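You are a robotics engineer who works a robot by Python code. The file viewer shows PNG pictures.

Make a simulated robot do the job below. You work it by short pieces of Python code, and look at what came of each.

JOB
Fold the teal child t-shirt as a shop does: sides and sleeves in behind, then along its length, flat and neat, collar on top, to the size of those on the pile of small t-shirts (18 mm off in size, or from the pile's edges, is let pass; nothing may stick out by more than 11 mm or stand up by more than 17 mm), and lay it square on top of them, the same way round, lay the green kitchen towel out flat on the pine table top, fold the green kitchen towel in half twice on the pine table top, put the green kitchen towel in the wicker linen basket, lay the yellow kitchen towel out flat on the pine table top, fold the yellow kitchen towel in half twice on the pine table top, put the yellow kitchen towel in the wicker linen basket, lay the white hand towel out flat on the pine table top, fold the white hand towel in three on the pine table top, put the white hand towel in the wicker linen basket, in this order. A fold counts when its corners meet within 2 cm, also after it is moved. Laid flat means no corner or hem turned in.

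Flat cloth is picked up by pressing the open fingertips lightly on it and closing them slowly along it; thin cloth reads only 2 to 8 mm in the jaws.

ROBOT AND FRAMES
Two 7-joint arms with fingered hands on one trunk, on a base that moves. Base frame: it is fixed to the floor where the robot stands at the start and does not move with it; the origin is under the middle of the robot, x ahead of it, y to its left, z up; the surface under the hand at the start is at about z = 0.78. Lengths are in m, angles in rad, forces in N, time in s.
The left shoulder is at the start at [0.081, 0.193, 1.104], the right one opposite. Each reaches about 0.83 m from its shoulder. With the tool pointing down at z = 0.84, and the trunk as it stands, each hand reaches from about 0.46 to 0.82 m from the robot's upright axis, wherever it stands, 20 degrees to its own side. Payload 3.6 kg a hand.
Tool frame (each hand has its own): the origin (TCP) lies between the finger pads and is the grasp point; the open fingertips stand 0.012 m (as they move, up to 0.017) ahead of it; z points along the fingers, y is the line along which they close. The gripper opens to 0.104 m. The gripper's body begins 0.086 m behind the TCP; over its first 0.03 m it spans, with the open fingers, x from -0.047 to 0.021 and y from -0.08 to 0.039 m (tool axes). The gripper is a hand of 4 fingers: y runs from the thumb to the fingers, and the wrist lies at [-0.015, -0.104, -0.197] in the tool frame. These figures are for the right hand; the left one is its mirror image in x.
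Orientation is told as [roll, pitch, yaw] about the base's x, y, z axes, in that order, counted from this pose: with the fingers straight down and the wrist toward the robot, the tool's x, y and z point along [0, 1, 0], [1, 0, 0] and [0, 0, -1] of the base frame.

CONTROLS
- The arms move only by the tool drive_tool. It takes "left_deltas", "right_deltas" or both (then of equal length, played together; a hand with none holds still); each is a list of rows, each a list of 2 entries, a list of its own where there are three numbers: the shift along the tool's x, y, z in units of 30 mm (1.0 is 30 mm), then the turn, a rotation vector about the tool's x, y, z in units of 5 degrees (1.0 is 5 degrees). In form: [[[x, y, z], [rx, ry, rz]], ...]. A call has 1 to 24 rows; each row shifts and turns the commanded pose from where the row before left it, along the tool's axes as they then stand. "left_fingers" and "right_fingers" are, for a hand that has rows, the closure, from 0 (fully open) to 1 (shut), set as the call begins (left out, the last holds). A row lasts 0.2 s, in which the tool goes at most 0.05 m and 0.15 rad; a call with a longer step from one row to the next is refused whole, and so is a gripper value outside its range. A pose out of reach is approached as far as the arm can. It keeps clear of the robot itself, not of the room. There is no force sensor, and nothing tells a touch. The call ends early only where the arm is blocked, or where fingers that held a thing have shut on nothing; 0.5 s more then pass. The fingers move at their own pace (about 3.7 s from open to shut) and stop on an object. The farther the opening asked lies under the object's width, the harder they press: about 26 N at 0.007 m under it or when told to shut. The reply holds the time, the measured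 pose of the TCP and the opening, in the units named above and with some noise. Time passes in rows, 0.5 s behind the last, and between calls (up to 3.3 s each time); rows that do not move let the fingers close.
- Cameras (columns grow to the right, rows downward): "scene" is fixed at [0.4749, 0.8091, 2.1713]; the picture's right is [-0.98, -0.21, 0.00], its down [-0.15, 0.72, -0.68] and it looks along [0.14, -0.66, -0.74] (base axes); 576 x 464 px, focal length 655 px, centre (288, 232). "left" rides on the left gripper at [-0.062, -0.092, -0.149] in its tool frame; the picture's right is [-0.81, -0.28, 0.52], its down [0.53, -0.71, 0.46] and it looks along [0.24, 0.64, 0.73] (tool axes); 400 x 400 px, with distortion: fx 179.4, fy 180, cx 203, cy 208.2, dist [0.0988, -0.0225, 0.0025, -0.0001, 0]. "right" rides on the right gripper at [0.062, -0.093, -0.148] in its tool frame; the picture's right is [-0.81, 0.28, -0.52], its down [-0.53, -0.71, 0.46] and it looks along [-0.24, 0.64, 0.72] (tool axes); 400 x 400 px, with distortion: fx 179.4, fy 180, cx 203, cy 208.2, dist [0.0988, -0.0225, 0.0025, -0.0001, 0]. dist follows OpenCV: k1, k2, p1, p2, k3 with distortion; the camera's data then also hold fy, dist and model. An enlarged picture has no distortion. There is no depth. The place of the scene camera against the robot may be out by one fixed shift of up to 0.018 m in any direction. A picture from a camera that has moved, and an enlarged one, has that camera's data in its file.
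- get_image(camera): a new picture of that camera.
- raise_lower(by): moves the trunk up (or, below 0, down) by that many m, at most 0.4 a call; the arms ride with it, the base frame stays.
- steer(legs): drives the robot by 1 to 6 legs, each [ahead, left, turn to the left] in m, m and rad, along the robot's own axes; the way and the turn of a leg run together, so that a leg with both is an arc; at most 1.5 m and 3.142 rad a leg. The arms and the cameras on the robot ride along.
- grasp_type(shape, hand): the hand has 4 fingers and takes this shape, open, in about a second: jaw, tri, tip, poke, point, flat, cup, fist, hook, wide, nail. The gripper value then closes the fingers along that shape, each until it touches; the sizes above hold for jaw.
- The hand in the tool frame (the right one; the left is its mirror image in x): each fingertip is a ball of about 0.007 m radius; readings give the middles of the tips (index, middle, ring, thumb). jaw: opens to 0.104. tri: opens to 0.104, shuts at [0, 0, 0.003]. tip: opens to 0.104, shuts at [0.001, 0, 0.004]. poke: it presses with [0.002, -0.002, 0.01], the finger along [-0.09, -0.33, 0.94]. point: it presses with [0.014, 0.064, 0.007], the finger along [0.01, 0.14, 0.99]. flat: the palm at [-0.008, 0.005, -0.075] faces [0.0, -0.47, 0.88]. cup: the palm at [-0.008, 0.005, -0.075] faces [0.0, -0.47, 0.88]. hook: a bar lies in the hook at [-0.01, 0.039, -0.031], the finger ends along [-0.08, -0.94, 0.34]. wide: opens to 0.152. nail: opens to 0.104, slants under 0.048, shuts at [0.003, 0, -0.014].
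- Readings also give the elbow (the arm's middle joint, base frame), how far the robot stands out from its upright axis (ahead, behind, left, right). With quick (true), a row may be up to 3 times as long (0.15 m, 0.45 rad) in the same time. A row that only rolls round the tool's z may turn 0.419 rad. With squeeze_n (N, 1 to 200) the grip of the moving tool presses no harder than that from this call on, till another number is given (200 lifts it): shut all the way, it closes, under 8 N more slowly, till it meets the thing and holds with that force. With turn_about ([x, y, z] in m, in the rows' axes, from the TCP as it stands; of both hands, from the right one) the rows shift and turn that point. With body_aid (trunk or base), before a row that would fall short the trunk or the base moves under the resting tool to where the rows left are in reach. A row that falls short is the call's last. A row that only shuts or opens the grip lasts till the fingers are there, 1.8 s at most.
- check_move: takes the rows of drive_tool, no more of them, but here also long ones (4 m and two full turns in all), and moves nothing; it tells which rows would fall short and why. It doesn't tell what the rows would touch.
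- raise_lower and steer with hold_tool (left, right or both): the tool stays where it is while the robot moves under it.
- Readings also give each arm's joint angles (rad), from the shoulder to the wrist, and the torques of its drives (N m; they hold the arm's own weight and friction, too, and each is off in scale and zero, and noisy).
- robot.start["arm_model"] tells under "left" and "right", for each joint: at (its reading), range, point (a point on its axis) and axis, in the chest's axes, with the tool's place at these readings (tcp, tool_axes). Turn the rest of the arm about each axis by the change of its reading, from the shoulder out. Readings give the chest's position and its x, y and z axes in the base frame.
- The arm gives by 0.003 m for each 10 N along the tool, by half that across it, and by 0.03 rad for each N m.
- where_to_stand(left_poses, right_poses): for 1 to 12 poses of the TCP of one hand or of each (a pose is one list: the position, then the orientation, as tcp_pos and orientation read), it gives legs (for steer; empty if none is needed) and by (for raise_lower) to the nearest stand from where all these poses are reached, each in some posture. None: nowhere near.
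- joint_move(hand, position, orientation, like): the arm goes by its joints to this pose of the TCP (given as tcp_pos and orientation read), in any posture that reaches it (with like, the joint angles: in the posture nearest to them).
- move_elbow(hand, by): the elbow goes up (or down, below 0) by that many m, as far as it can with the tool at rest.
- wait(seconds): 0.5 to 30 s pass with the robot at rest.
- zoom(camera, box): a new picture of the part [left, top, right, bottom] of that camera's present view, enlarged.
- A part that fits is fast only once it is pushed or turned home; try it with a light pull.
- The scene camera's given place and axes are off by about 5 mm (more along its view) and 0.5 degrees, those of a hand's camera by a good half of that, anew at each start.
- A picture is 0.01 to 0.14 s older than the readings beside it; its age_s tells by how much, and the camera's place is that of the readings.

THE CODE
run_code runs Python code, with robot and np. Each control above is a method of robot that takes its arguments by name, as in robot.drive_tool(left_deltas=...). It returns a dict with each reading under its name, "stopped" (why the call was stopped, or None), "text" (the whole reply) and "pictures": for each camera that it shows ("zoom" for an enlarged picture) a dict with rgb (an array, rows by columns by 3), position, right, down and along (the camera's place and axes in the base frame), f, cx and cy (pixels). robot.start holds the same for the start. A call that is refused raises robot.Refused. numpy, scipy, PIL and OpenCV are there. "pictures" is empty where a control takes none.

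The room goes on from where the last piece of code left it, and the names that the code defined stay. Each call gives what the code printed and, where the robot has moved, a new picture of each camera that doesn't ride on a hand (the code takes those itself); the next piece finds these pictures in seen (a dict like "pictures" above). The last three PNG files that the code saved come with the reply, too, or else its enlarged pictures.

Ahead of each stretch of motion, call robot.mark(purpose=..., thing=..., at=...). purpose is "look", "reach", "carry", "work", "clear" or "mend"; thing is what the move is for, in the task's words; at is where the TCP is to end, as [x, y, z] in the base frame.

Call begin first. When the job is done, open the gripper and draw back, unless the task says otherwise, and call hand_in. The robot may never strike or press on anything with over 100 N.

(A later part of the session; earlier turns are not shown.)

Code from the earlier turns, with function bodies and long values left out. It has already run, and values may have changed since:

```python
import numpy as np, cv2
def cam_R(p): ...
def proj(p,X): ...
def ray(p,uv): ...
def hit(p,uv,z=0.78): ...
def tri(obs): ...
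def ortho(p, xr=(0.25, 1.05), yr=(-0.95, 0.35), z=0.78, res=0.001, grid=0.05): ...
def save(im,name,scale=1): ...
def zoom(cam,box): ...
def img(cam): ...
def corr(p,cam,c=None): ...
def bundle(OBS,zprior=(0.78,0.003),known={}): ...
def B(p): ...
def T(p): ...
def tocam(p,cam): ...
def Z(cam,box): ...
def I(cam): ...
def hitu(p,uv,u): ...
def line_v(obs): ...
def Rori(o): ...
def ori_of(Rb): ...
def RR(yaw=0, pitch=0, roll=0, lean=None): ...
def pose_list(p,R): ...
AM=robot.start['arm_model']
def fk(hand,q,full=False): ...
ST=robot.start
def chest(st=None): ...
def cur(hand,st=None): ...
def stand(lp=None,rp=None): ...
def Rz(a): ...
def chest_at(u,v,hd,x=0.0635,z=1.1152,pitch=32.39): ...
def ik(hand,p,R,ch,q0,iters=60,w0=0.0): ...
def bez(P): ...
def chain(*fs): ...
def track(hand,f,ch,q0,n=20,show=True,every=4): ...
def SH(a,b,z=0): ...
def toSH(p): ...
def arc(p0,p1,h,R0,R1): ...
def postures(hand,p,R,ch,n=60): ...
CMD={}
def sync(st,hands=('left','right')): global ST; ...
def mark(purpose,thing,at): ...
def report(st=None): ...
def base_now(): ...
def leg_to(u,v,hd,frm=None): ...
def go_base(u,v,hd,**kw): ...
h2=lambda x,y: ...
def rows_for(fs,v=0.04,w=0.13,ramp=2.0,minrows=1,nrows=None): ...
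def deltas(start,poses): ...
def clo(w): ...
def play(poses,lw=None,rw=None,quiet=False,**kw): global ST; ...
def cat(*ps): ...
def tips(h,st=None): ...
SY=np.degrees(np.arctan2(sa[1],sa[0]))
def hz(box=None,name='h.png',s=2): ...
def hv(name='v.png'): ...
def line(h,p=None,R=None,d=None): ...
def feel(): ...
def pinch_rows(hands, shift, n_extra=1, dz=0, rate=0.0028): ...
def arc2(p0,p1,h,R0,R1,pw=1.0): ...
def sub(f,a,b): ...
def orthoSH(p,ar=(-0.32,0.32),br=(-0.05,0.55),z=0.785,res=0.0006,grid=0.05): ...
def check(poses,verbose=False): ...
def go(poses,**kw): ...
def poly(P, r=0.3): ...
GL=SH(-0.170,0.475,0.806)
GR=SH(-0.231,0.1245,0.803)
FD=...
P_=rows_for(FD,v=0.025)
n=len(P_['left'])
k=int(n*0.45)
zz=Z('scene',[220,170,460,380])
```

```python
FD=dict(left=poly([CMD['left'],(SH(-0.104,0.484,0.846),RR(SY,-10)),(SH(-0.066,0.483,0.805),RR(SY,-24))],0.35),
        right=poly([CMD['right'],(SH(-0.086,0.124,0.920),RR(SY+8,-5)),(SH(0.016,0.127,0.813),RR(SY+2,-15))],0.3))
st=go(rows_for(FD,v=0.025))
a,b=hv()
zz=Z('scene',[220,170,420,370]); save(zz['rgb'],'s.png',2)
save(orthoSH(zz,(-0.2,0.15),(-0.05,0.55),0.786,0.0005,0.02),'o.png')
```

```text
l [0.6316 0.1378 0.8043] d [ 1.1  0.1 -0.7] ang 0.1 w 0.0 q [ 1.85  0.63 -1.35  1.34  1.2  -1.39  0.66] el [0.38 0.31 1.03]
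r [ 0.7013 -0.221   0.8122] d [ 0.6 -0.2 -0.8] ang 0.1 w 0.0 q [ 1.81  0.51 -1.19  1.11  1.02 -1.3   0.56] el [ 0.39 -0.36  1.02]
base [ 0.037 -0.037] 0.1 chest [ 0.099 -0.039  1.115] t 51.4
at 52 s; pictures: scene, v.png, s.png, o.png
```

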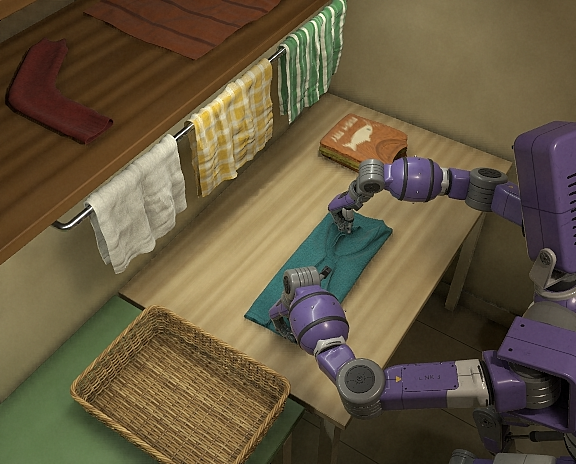

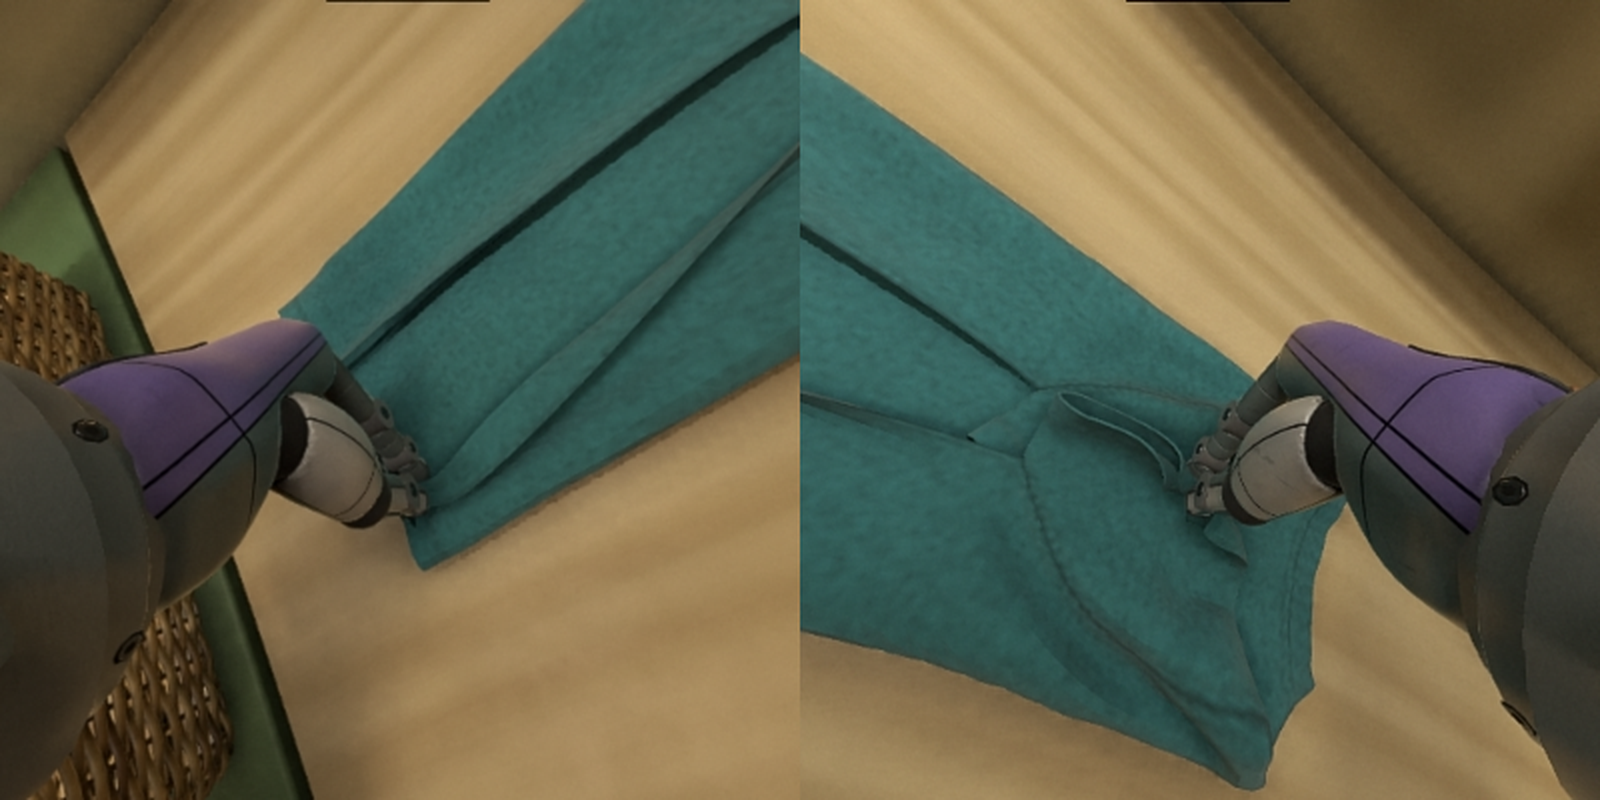

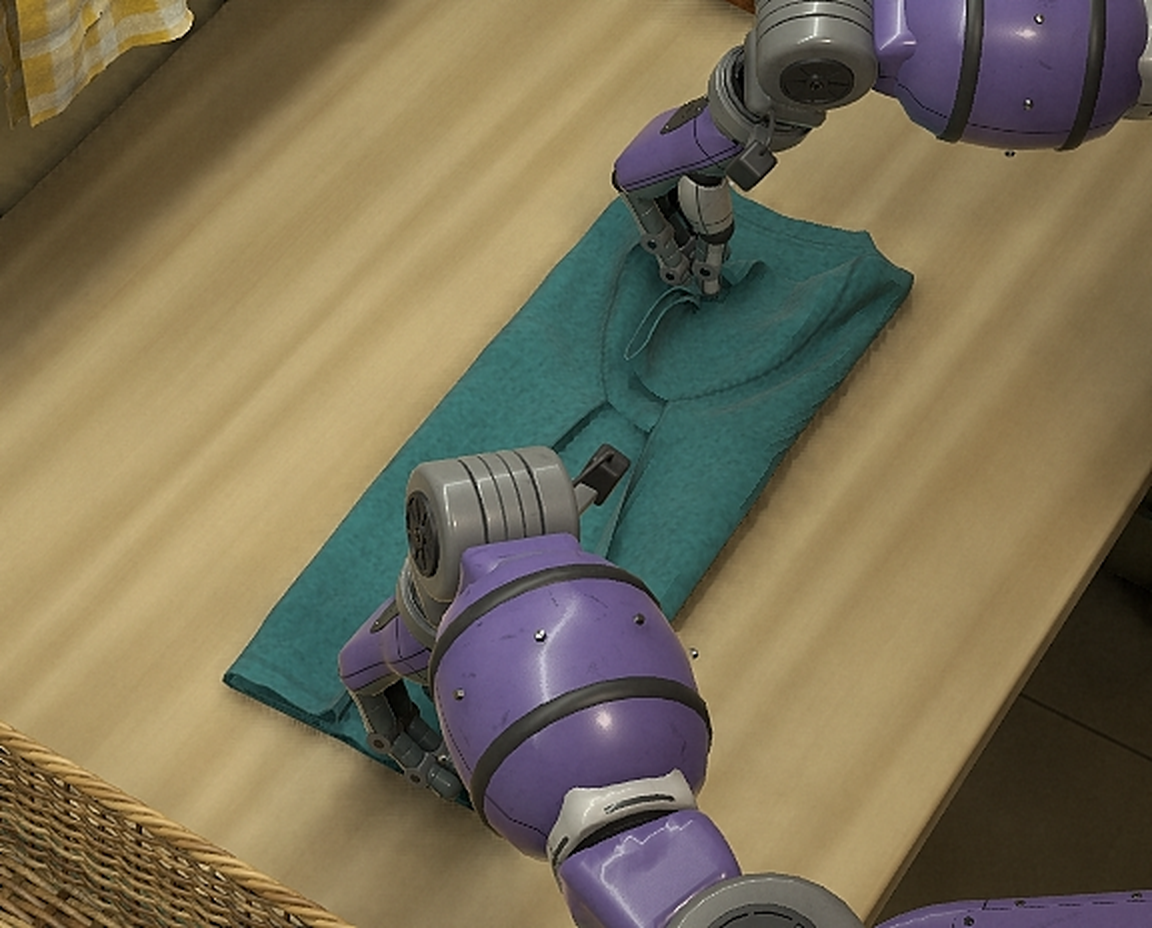

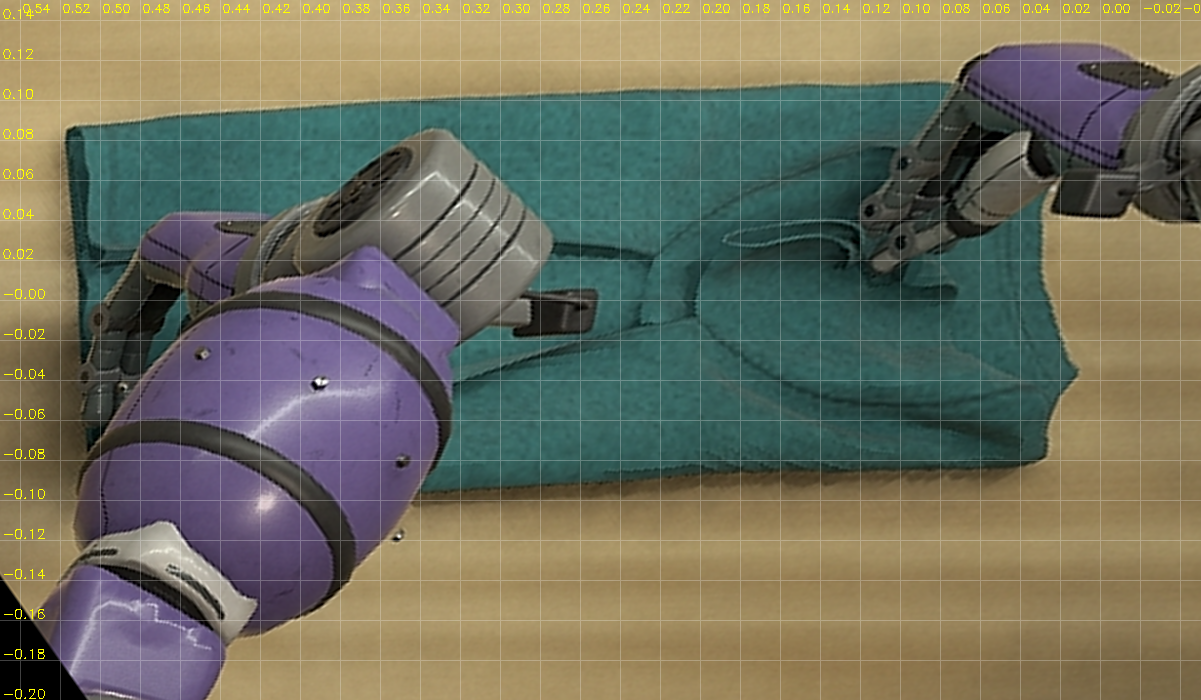

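```python
za=Z('left',[120,100,400,380])
save(orthoSH(za,(-0.15,0.12),(0.25,0.55),0.786,0.0004,0.02),'o.png')
a,b=hz([150,190,290,330])
```

```text
at 52 s; pictures: o.png, h.png
```

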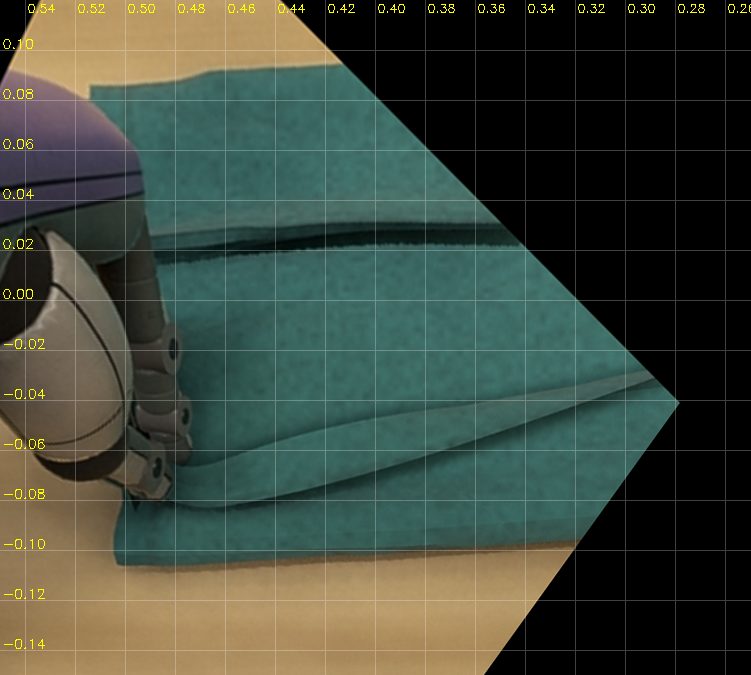

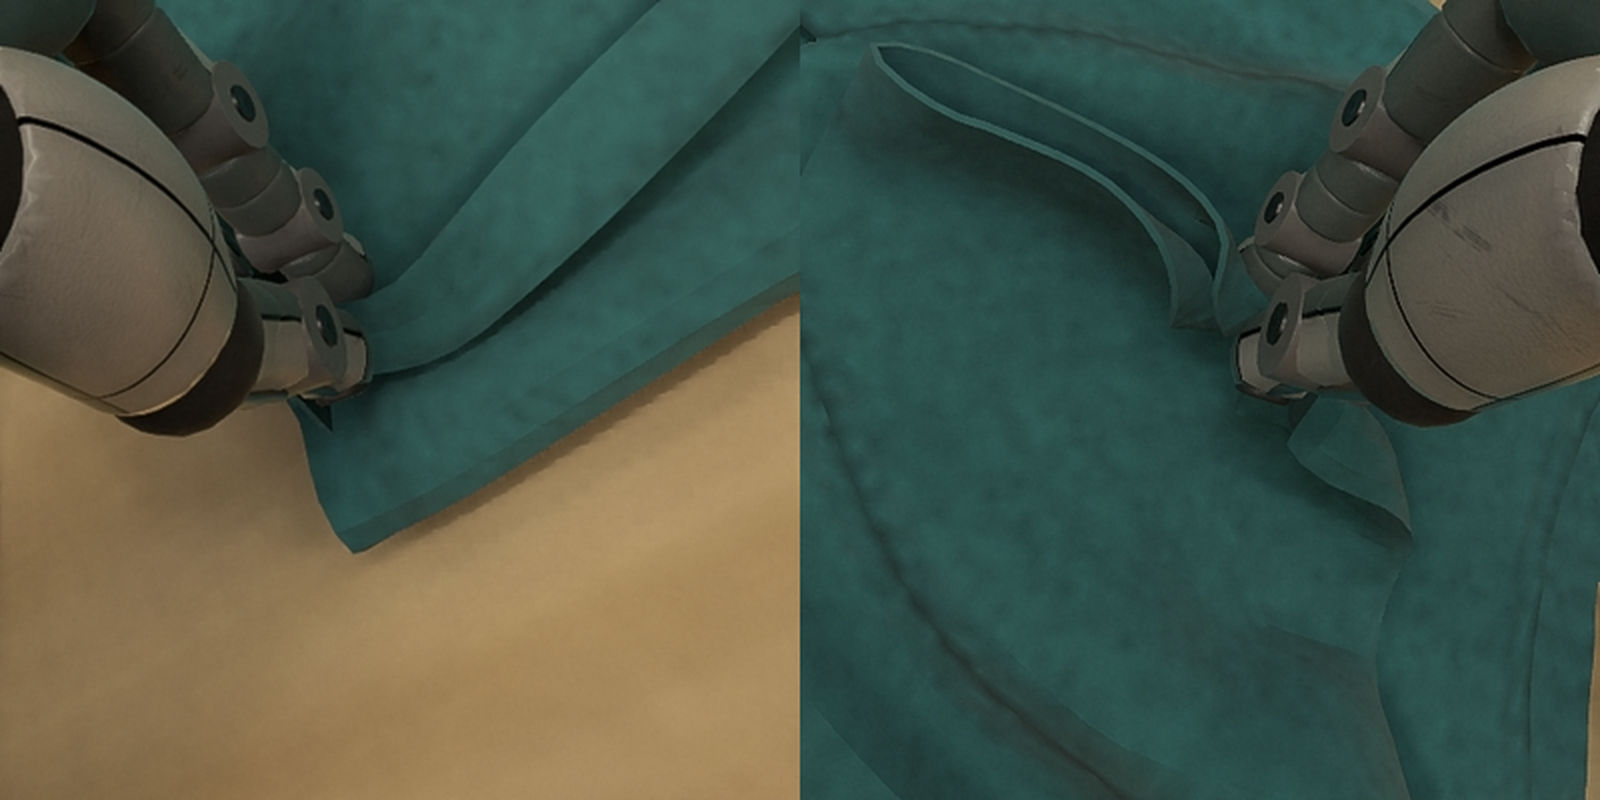

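```python
mark('clear','teal child t-shirt',SH(0.02,0.127,0.810))
st=go(rows_for(dict(left=line('left',SH(-0.064,0.483,0.805)),right=line('right',SH(0.020,0.127,0.810))),v=0.01,ramp=1),quiet=True)
st=play({h:[CMD[h]]*3 for h in('left','right')},lw=0.03,rw=0.03); feel()
a,b=hz([130,170,310,350])
zz=Z('scene',[290,190,400,290]); save(zz['rgb'],'s.png',2)
```

```text
l [0.634  0.1371 0.8053] d [ 1.4 -0.6  0.3] ang 0.1 w 0.03 q [ 1.86  0.62 -1.35  1.32  1.2  -1.39  0.66] el [0.38 0.31 1.03]
r [ 0.7053 -0.2207  0.8098] d [ 0.6  0.3 -0.2] ang 0.1 w 0.0324 q [ 1.81  0.49 -1.19  1.08  1.02 -1.29  0.54] el [ 0.39 -0.35  1.02]
base [ 0.037 -0.037] 0.1 chest [ 0.099 -0.039  1.115] t 54.5
l tips [[-5.6, 22.1, 3.3], [11.0, 22.3, 3.1], [27.1, 22.7, 1.6], [-0.1, -23.0, 2.9]] tq [17.64, 1.08, 5.97, 1.3, 0.13, 0.19, 0.05] tipz [0.7863 0.7864 0.7876 0.805 ]
r tips [[5.4, 21.3, 4.6], [-11.7, 22.4, 3.7], [-27.5, 21.9, -0.1], [0.2, -23.4, 2.3]] tq [15.36, 0.75, 4.34, 3.39, -0.14, 0.41, 0.1] tipz [0.7928 0.7934 0.7972 0.8066]
at 55 s; pictures: scene, h.png, s.png
```

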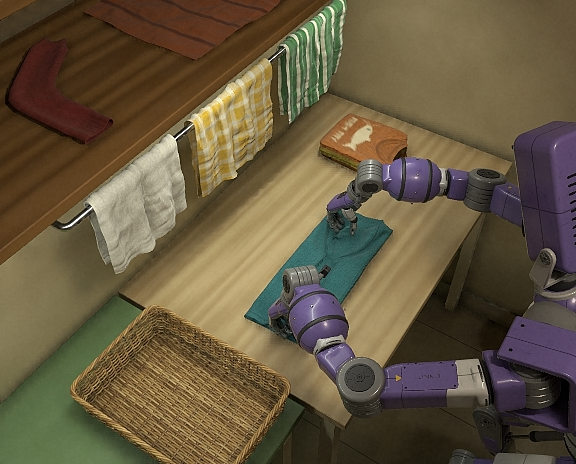

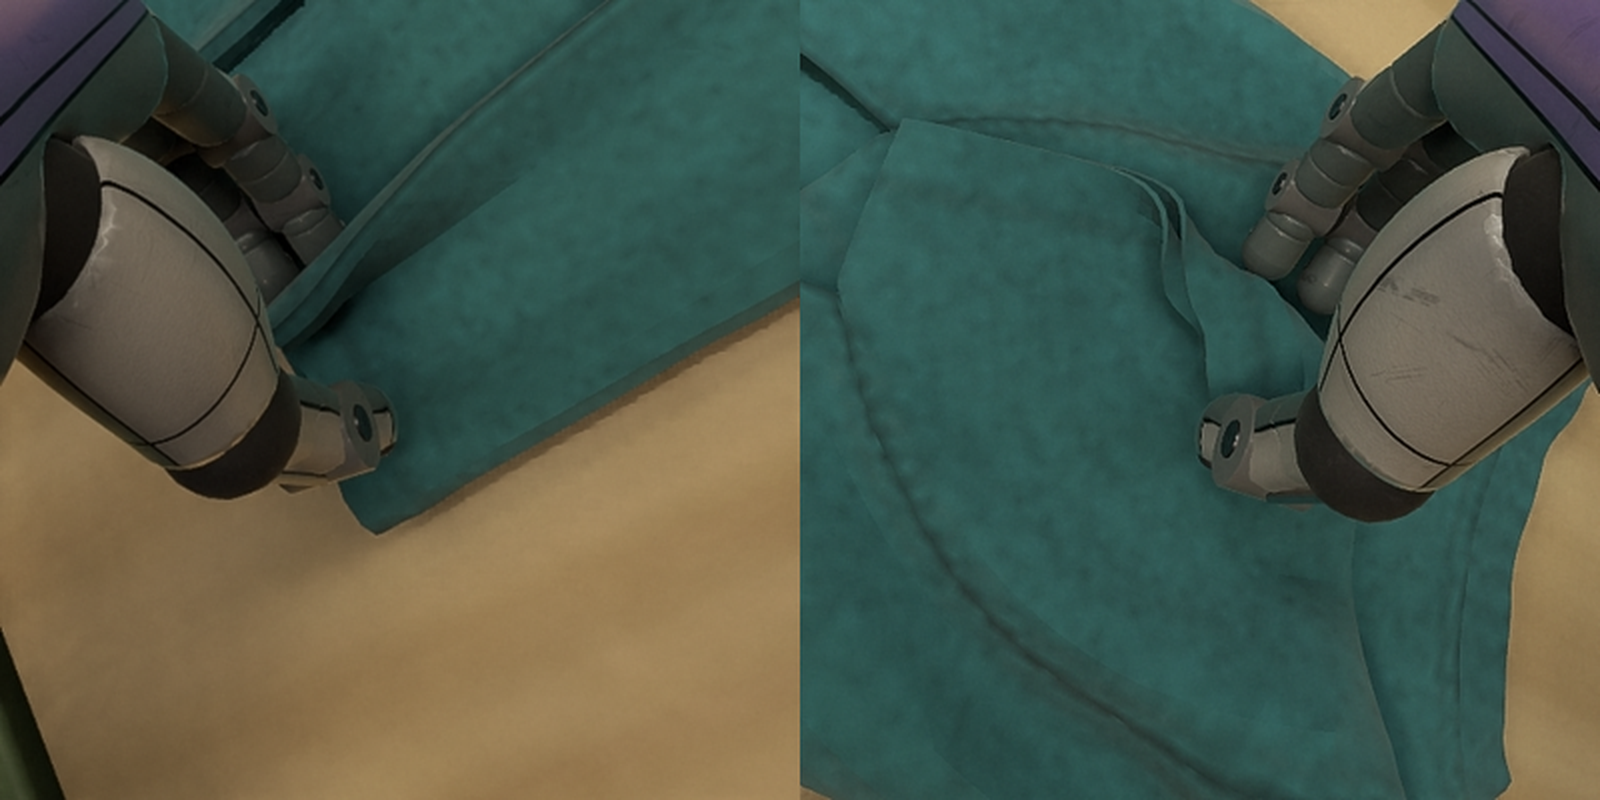

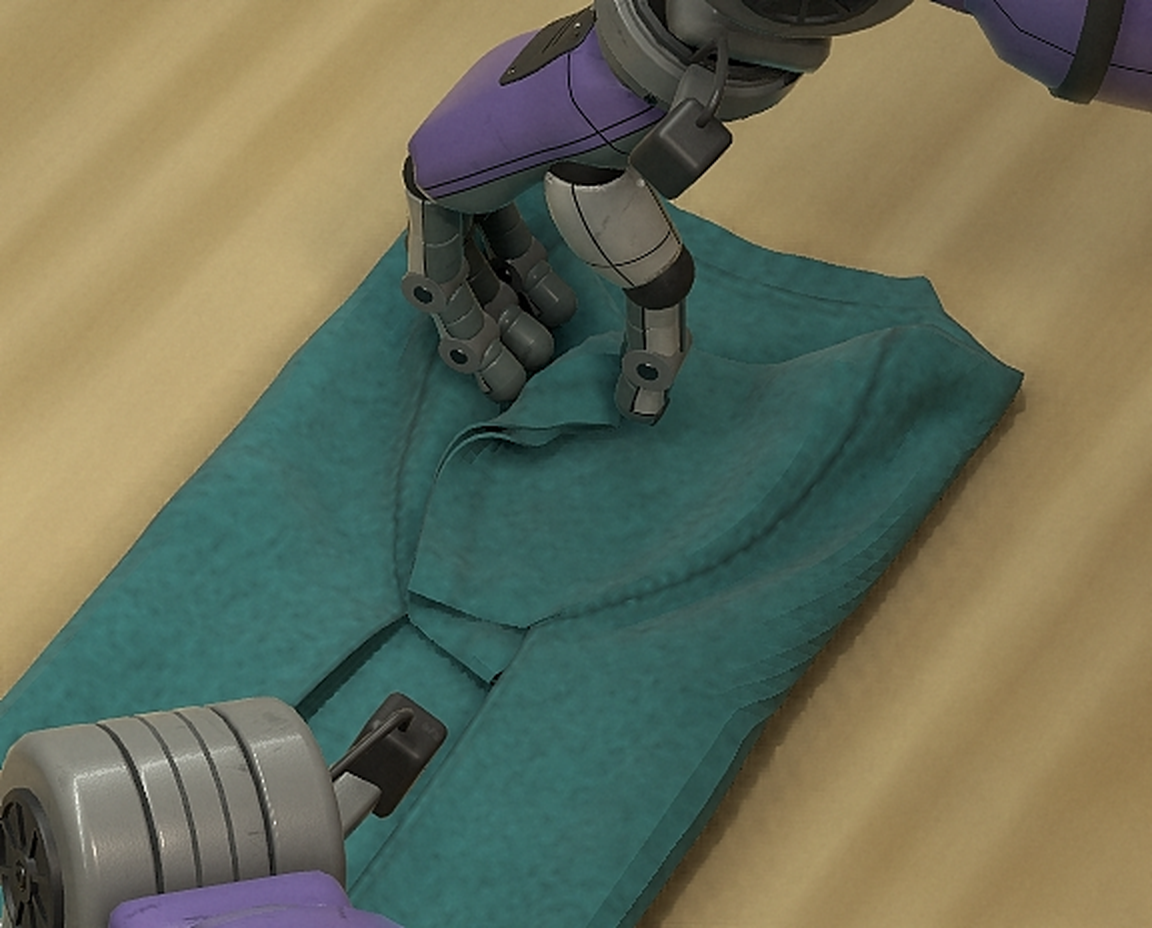

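```python
def shp(X): return np.r_[toSH(X),X[2]].round(4)
print('cuff lower',[ (shp(x),e) for x,e in [tri([(zz,h2(409,590)),(b,h2(903-800,119))])]])
print('armpit',[ (shp(x),e) for x,e in [tri([(zz,h2(527,628)),(b,h2(836-800,290))])]])
for nm,uv in dict(tip=(615,425),crest0=(470,430),crest1=(600,335),crestm=(530,375)).items(): print(nm,shp(hit(zz,h2(*uv),0.80)[0]))
for nm,uv in dict(tip=(1210,392),crest0=(1150,180),crest1=(1320,335),crestm=(1250,270)).items(): print(nm,shp(hit(b,h2(uv[0]-800,uv[1]),0.80)[0]))
print([shp(t) for t in tips('right')]); print([shp(t) for t in tips('left')])
for nm,uv in dict(t0=(280,335),t1=(340,250),base=(340,325)).items(): print(nm,shp(hit(a,h2(*uv),0.80)[0]),shp(hit(a,h2(*uv),0.788)[0]))
zz2=Z('scene',[235,290,331,370]); save(zz2['rgb'],'s.png',2)
```

```text
cuff lower [(array([0.0224, 0.2216, 0.7962]), [array([-0., -0.]), array([-0.,  0.])])]
armpit [(array([-0.0133,  0.2115,  0.793 ]), [array([0.5, 0.2]), array([ 0.3, -0.8])])]
tip [0.0054 0.1325 0.8   ]
crest0 [0.0404 0.1597 0.8   ]
crest1 [0.0288 0.103  0.8   ]
crestm [0.0375 0.1298 0.8   ]
tip [0.0063 0.1341 0.8   ]
crest0 [0.0407 0.1707 0.8   ]
crest1 [0.0319 0.1156 0.8   ]
crestm [0.0359 0.139  0.8   ]
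[array([0.0398, 0.1333, 0.7998]), array([0.0416, 0.1163, 0.8004]), array([0.0426, 0.1005, 0.8042]), array([-0.0026,  0.1267,  0.8136])]
[array([-0.0437,  0.4769,  0.7933]), array([-0.0434,  0.4935,  0.7934]), array([-0.0424,  0.5096,  0.7946]), array([-0.0848,  0.4824,  0.812 ])]
t0 [-0.0561  0.4949  0.8   ] [-0.0541  0.4999  0.788 ]
t1 [-0.0465  0.4719  0.8   ] [-0.0437  0.4754  0.788 ]
base [-0.0614  0.4805  0.8   ] [-0.0597  0.4846  0.788 ]
at 55 s; pictures: s.png
```

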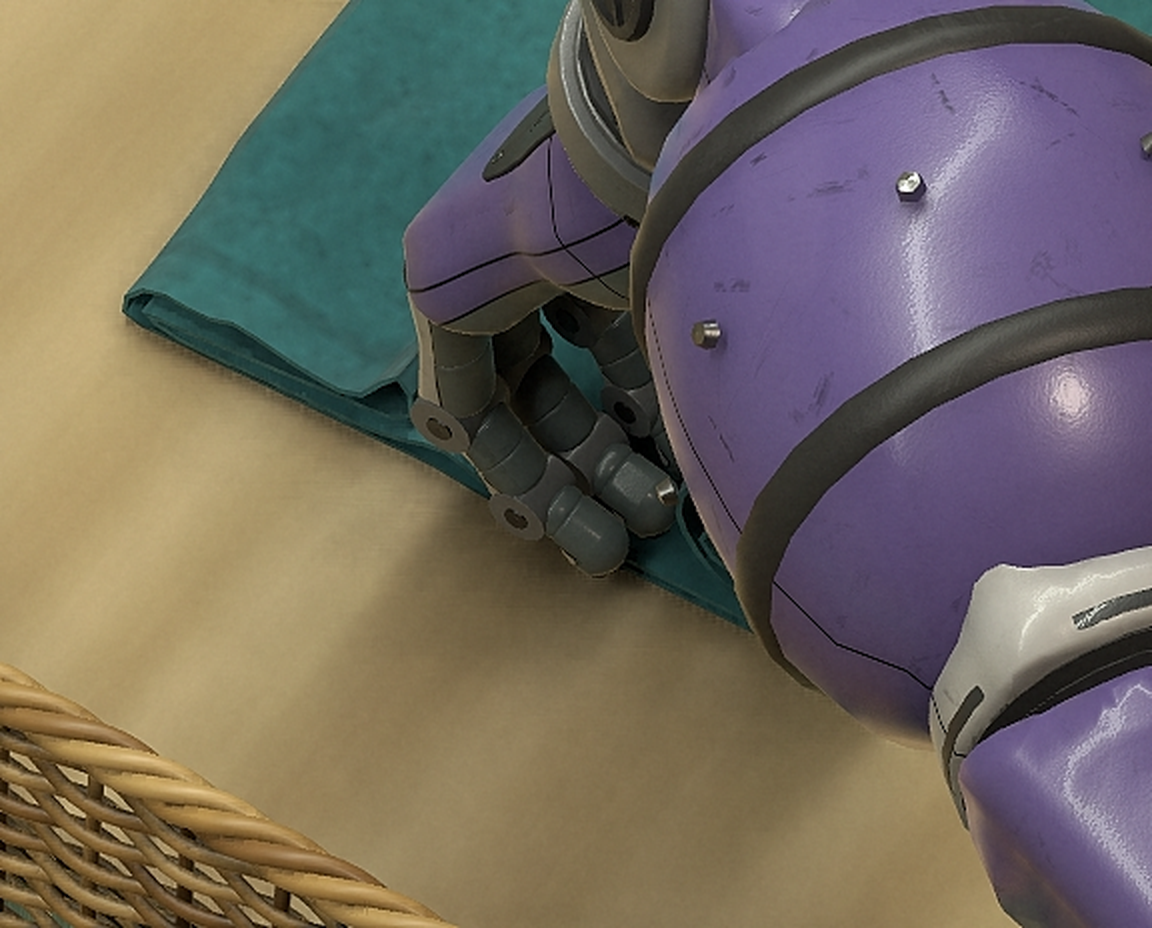

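```python
def by_tip(h,c,R,i=3): return (np.array(c)-R@np.array(ST[h+'_fingertips'][i]),R)
FD=dict(left=poly([CMD['left'],by_tip('left',SH(-0.080,0.486,0.808),RR(SY,2)),by_tip('left',SH(-0.068,0.488,0.806),RR(SY,10)),by_tip('left',SH(-0.052,0.488,0.802),RR(SY,12)),by_tip('left',SH(-0.044,0.488,0.7945),RR(SY,12))]),
        right=poly([CMD['right'],by_tip('right',SH(-0.016,0.128,0.811),RR(SY,4)),by_tip('right',SH(-0.014,0.128,0.8005),RR(SY,12)),by_tip('right',SH(0.028,0.128,0.8025),RR(SY,12)),by_tip('right',SH(0.064,0.128,0.801),RR(SY,12))]))
mark('work','teal child t-shirt',FD['right'](1)[0])
st=go(rows_for(FD,v=0.012,w=0.12)); feel()
a,b=hz([130,170,310,350])
zz=Z('scene',[220,170,420,370]); save(zz['rgb'],'s.png',2)
```

```text
l [0.6758 0.1415 0.8019] d [ 1.2  0.2 -0.2] ang 0.4 w 0.03 q [ 1.69  0.82 -1.36  1.71  0.52 -0.98  1.1 ] el [0.33 0.36 1.01]
r [ 0.7721 -0.2224  0.8078] d [ 1.  -0.  -0.3] ang 0.3 w 0.0312 q [ 1.72  0.55 -1.23  1.2   0.59 -0.9   0.85] el [ 0.38 -0.37  1.  ]
base [ 0.037 -0.037] 0.1 chest [ 0.099 -0.039  1.115] t 57.7
l tips [[-5.6, 22.1, 3.3], [11.0, 22.3, 3.1], [27.1, 22.7, 1.6], [-0.1, -23.0, 2.9]] tq [14.58, 2.33, 6.63, 1.89, -0.31, 0.45, 0.06] tipz [0.7961 0.7963 0.7979 0.7874]
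r tips [[5.4, 21.3, 4.6], [-11.7, 22.4, 3.7], [-27.5, 21.9, -0.1], [0.2, -23.4, 2.3]] tq [14.98, 1.32, 4.85, 3.67, -0.46, 0.62, 0.12] tipz [0.8006 0.8018 0.8055 0.7938]
at 58 s; pictures: scene, h.png, s.png
```

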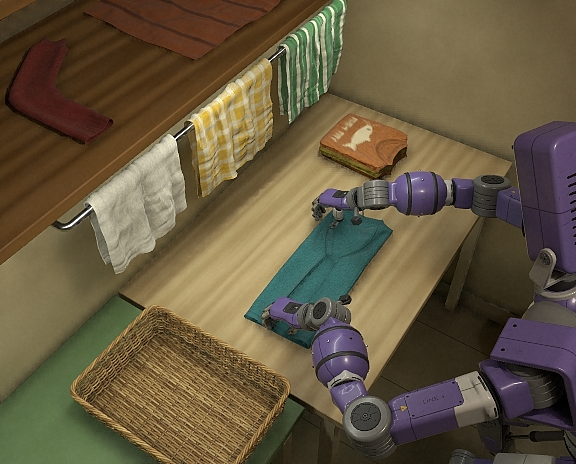

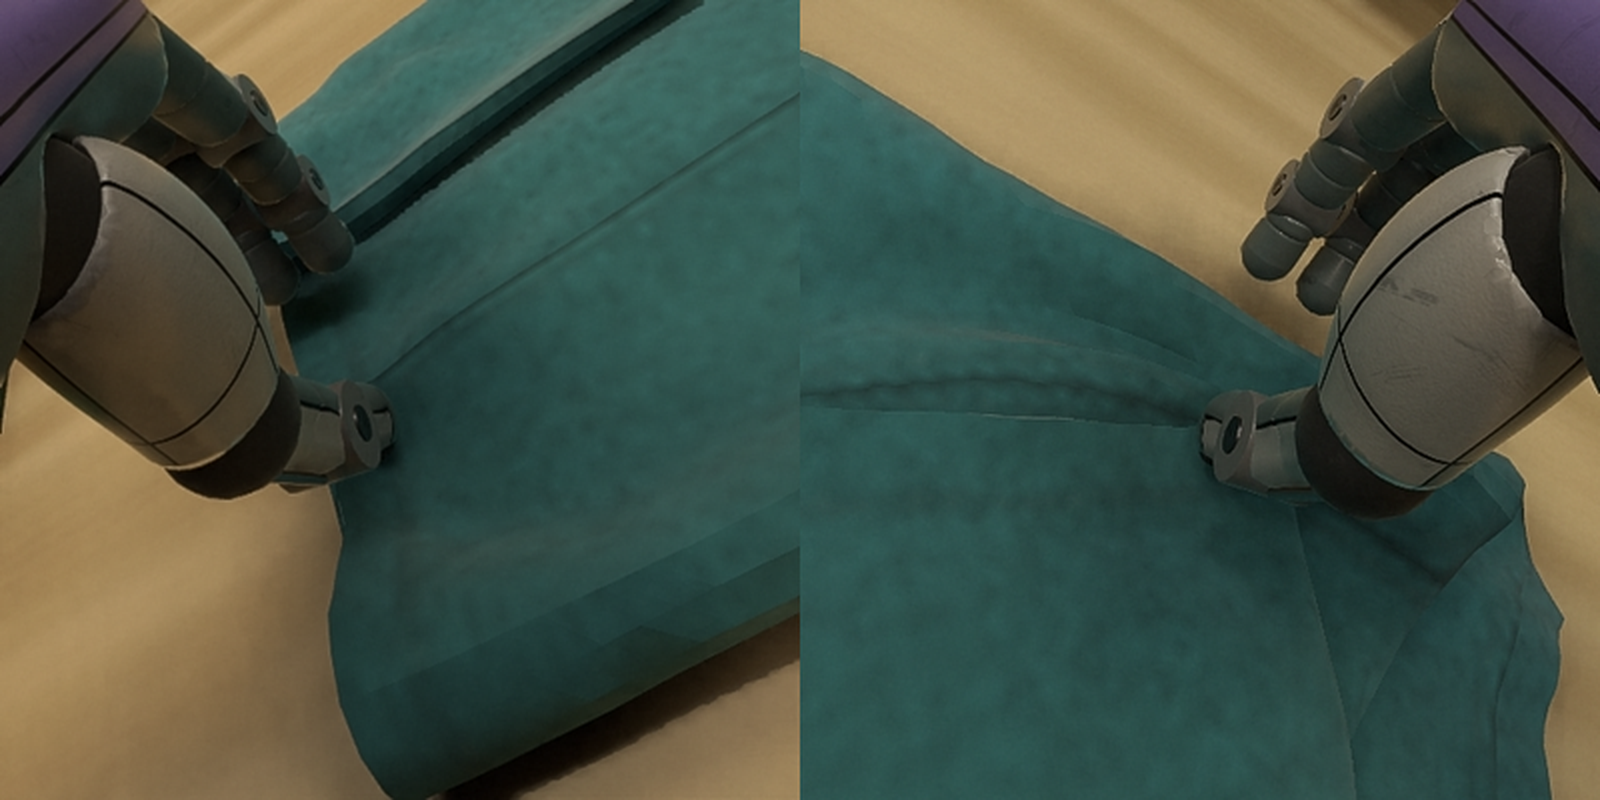

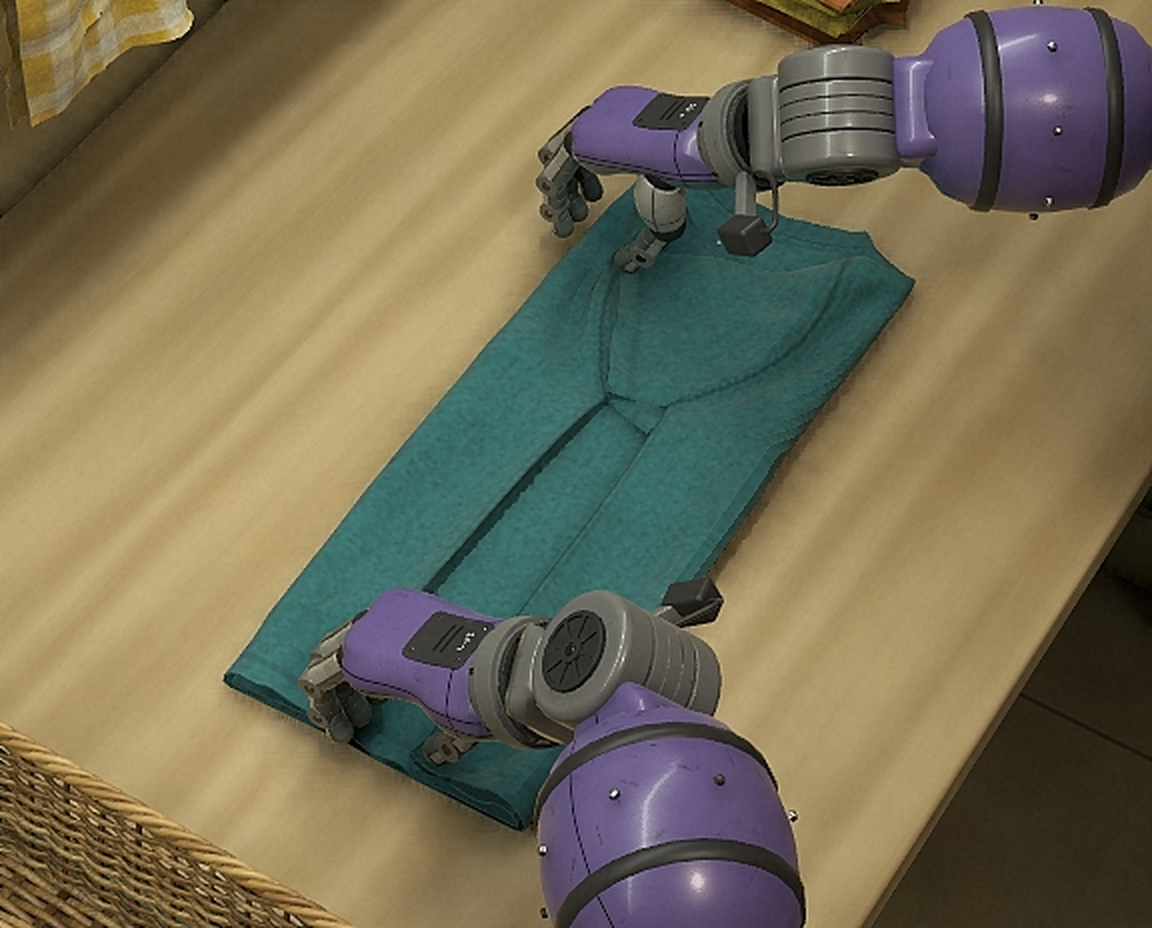

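```python
def qnow(h): return np.array(ST[h+'_joint angles'])
def evalpath(h,f,ch,q0,n=24):
    q=np.array(q0); rg=np.array(AM[h]['range']); W=0; M=9; Ms=None; out=[]
    for s in np.linspace(0,1,n+1):
        p,R=f(s); q,e,pts=ik(h,p,R,ch,q); W=max(W,e); m=np.minimum(q-rg[:,0],rg[:,1]-q); m[3]=min(rg[3,1]-q[3],q[3]-0.3)
        if m.min()<M: M=m.min(); Ms=(round(s,2),int(m.argmin())+1)
        out.append((q.copy(),pts,p,R))
    return q,round(W,3),round(M,2),Ms,out
def rel_now(h,ch):
    P,Rt=fk(h,qnow(h)); return (ch[0]+ch[1]@P,ch[1]@Rt)
YS=-4.5
for bu,bv,hd in[(0.16,-0.04,0),(0.2,-0.04,0),(0.2,0.0,0),(0.24,-0.04,0),(0.2,-0.04,10)]:
    ch=chest_at(bu,bv,hd); res=[]
    for h,a0,a1,yaw,pt in(('left',-0.088,-0.065,-80,-18),('right',0.068,0.091,80,25)):
        g=(SH(a0,0.48,0.795),RR(YS+yaw)); ap=(SH((a0+a1)/2,0.265,1.0),RR(YS+yaw,pt*0.3)); e=(SH(a1,0.055,0.815),RR(YS+yaw,pt))
        q,w0,m0,ms0,_=evalpath(h,bez([rel_now(h,ch),g]),ch,qnow(h),12)
        q,w,m,ms,o=evalpath(h,poly([g,ap,e],0.2),ch,q)
        res.append((h[0],w0,w,m,ms))
    print(bu,bv,hd,res)
```

```text
0.16 -0.04 0 [('l', np.float64(0.0), np.float64(0.0), np.float64(0.04), (np.float64(1.0), 2)), ('r', np.float64(0.0), np.float64(0.0), np.float64(0.26), (np.float64(0.0), 2))]
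0.2 -0.04 0 [('l', np.float64(0.0), np.float64(0.0), np.float64(0.09), (np.float64(1.0), 2)), ('r', np.float64(0.0), np.float64(0.0), np.float64(0.4), (np.float64(0.0), 2))]
0.2 0.0 0 [('l', np.float64(0.0), np.float64(0.029), np.float64(0.02), (np.float64(1.0), 2)), ('r', np.float64(0.0), np.float64(0.0), np.float64(0.53), (np.float64(0.0), 2))]
0.24 -0.04 0 [('l', np.float64(0.0), np.float64(0.0), np.float64(0.11), (np.float64(1.0), 2)), ('r', np.float64(0.0), np.float64(0.0), np.float64(0.49), (np.float64(0.0), 2))]
0.2 -0.04 10 [('l', np.float64(0.0), np.float64(0.059), np.float64(0.02), (np.float64(0.96), 2)), ('r', np.float64(0.0), np.float64(0.0), np.float64(0.37), (np.float64(1.0), 5))]
at 58 s; pictures: none, as the robot has not moved
```

```python
mark('reach','teal child t-shirt',[0.765,0.14,0.82])
FD=dict(left=bez([CMD['left'],(CMD['left'][0]+[0,0,0.07],RR(-10,6)),([0.47,0.24,0.90],RR(-55))]),
        right=bez([CMD['right'],(CMD['right'][0]+[0,0,0.07],RR(5,6)),([0.61,0.03,0.89],RR(50))]))
st=go(rows_for(FD,v=0.04),quiet=True)
zz=Z('scene',[220,170,420,370])
st=go_base(0.21,-0.075,0)
a,b=hv()
zz2=Z('scene',[220,170,420,370]); save(np.hstack([zz['rgb'],zz2['rgb']]),'s.png',1.5)
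save(np.vstack([orthoSH(zz,(-0.13,0.13),(-0.03,0.55),0.786,0.0005,0.02),orthoSH(zz2,(-0.13,0.13),(-0.03,0.55),0.786,0.0005,0.02)]),'o.png')
```

```text
l [0.6445 0.2011 0.8999] d [0. 0. 0.] ang 0.0 w 0.03 q [ 1.84  1.51 -1.29  2.07  1.83 -0.98 -0.48] el [0.34 0.43 1.1 ]
r [ 0.7838 -0.0093  0.8892] d [0. 0. 0.] ang 0.0 w 0.0316 q [ 1.88  0.33 -1.27  1.53  1.14 -1.15  0.29] el [ 0.58 -0.34  1.04]
base [ 0.205 -0.075] -0.3 chest [ 0.271 -0.076  1.115] t 62.0
at 62 s; pictures: scene, v.png, s.png, o.png
```

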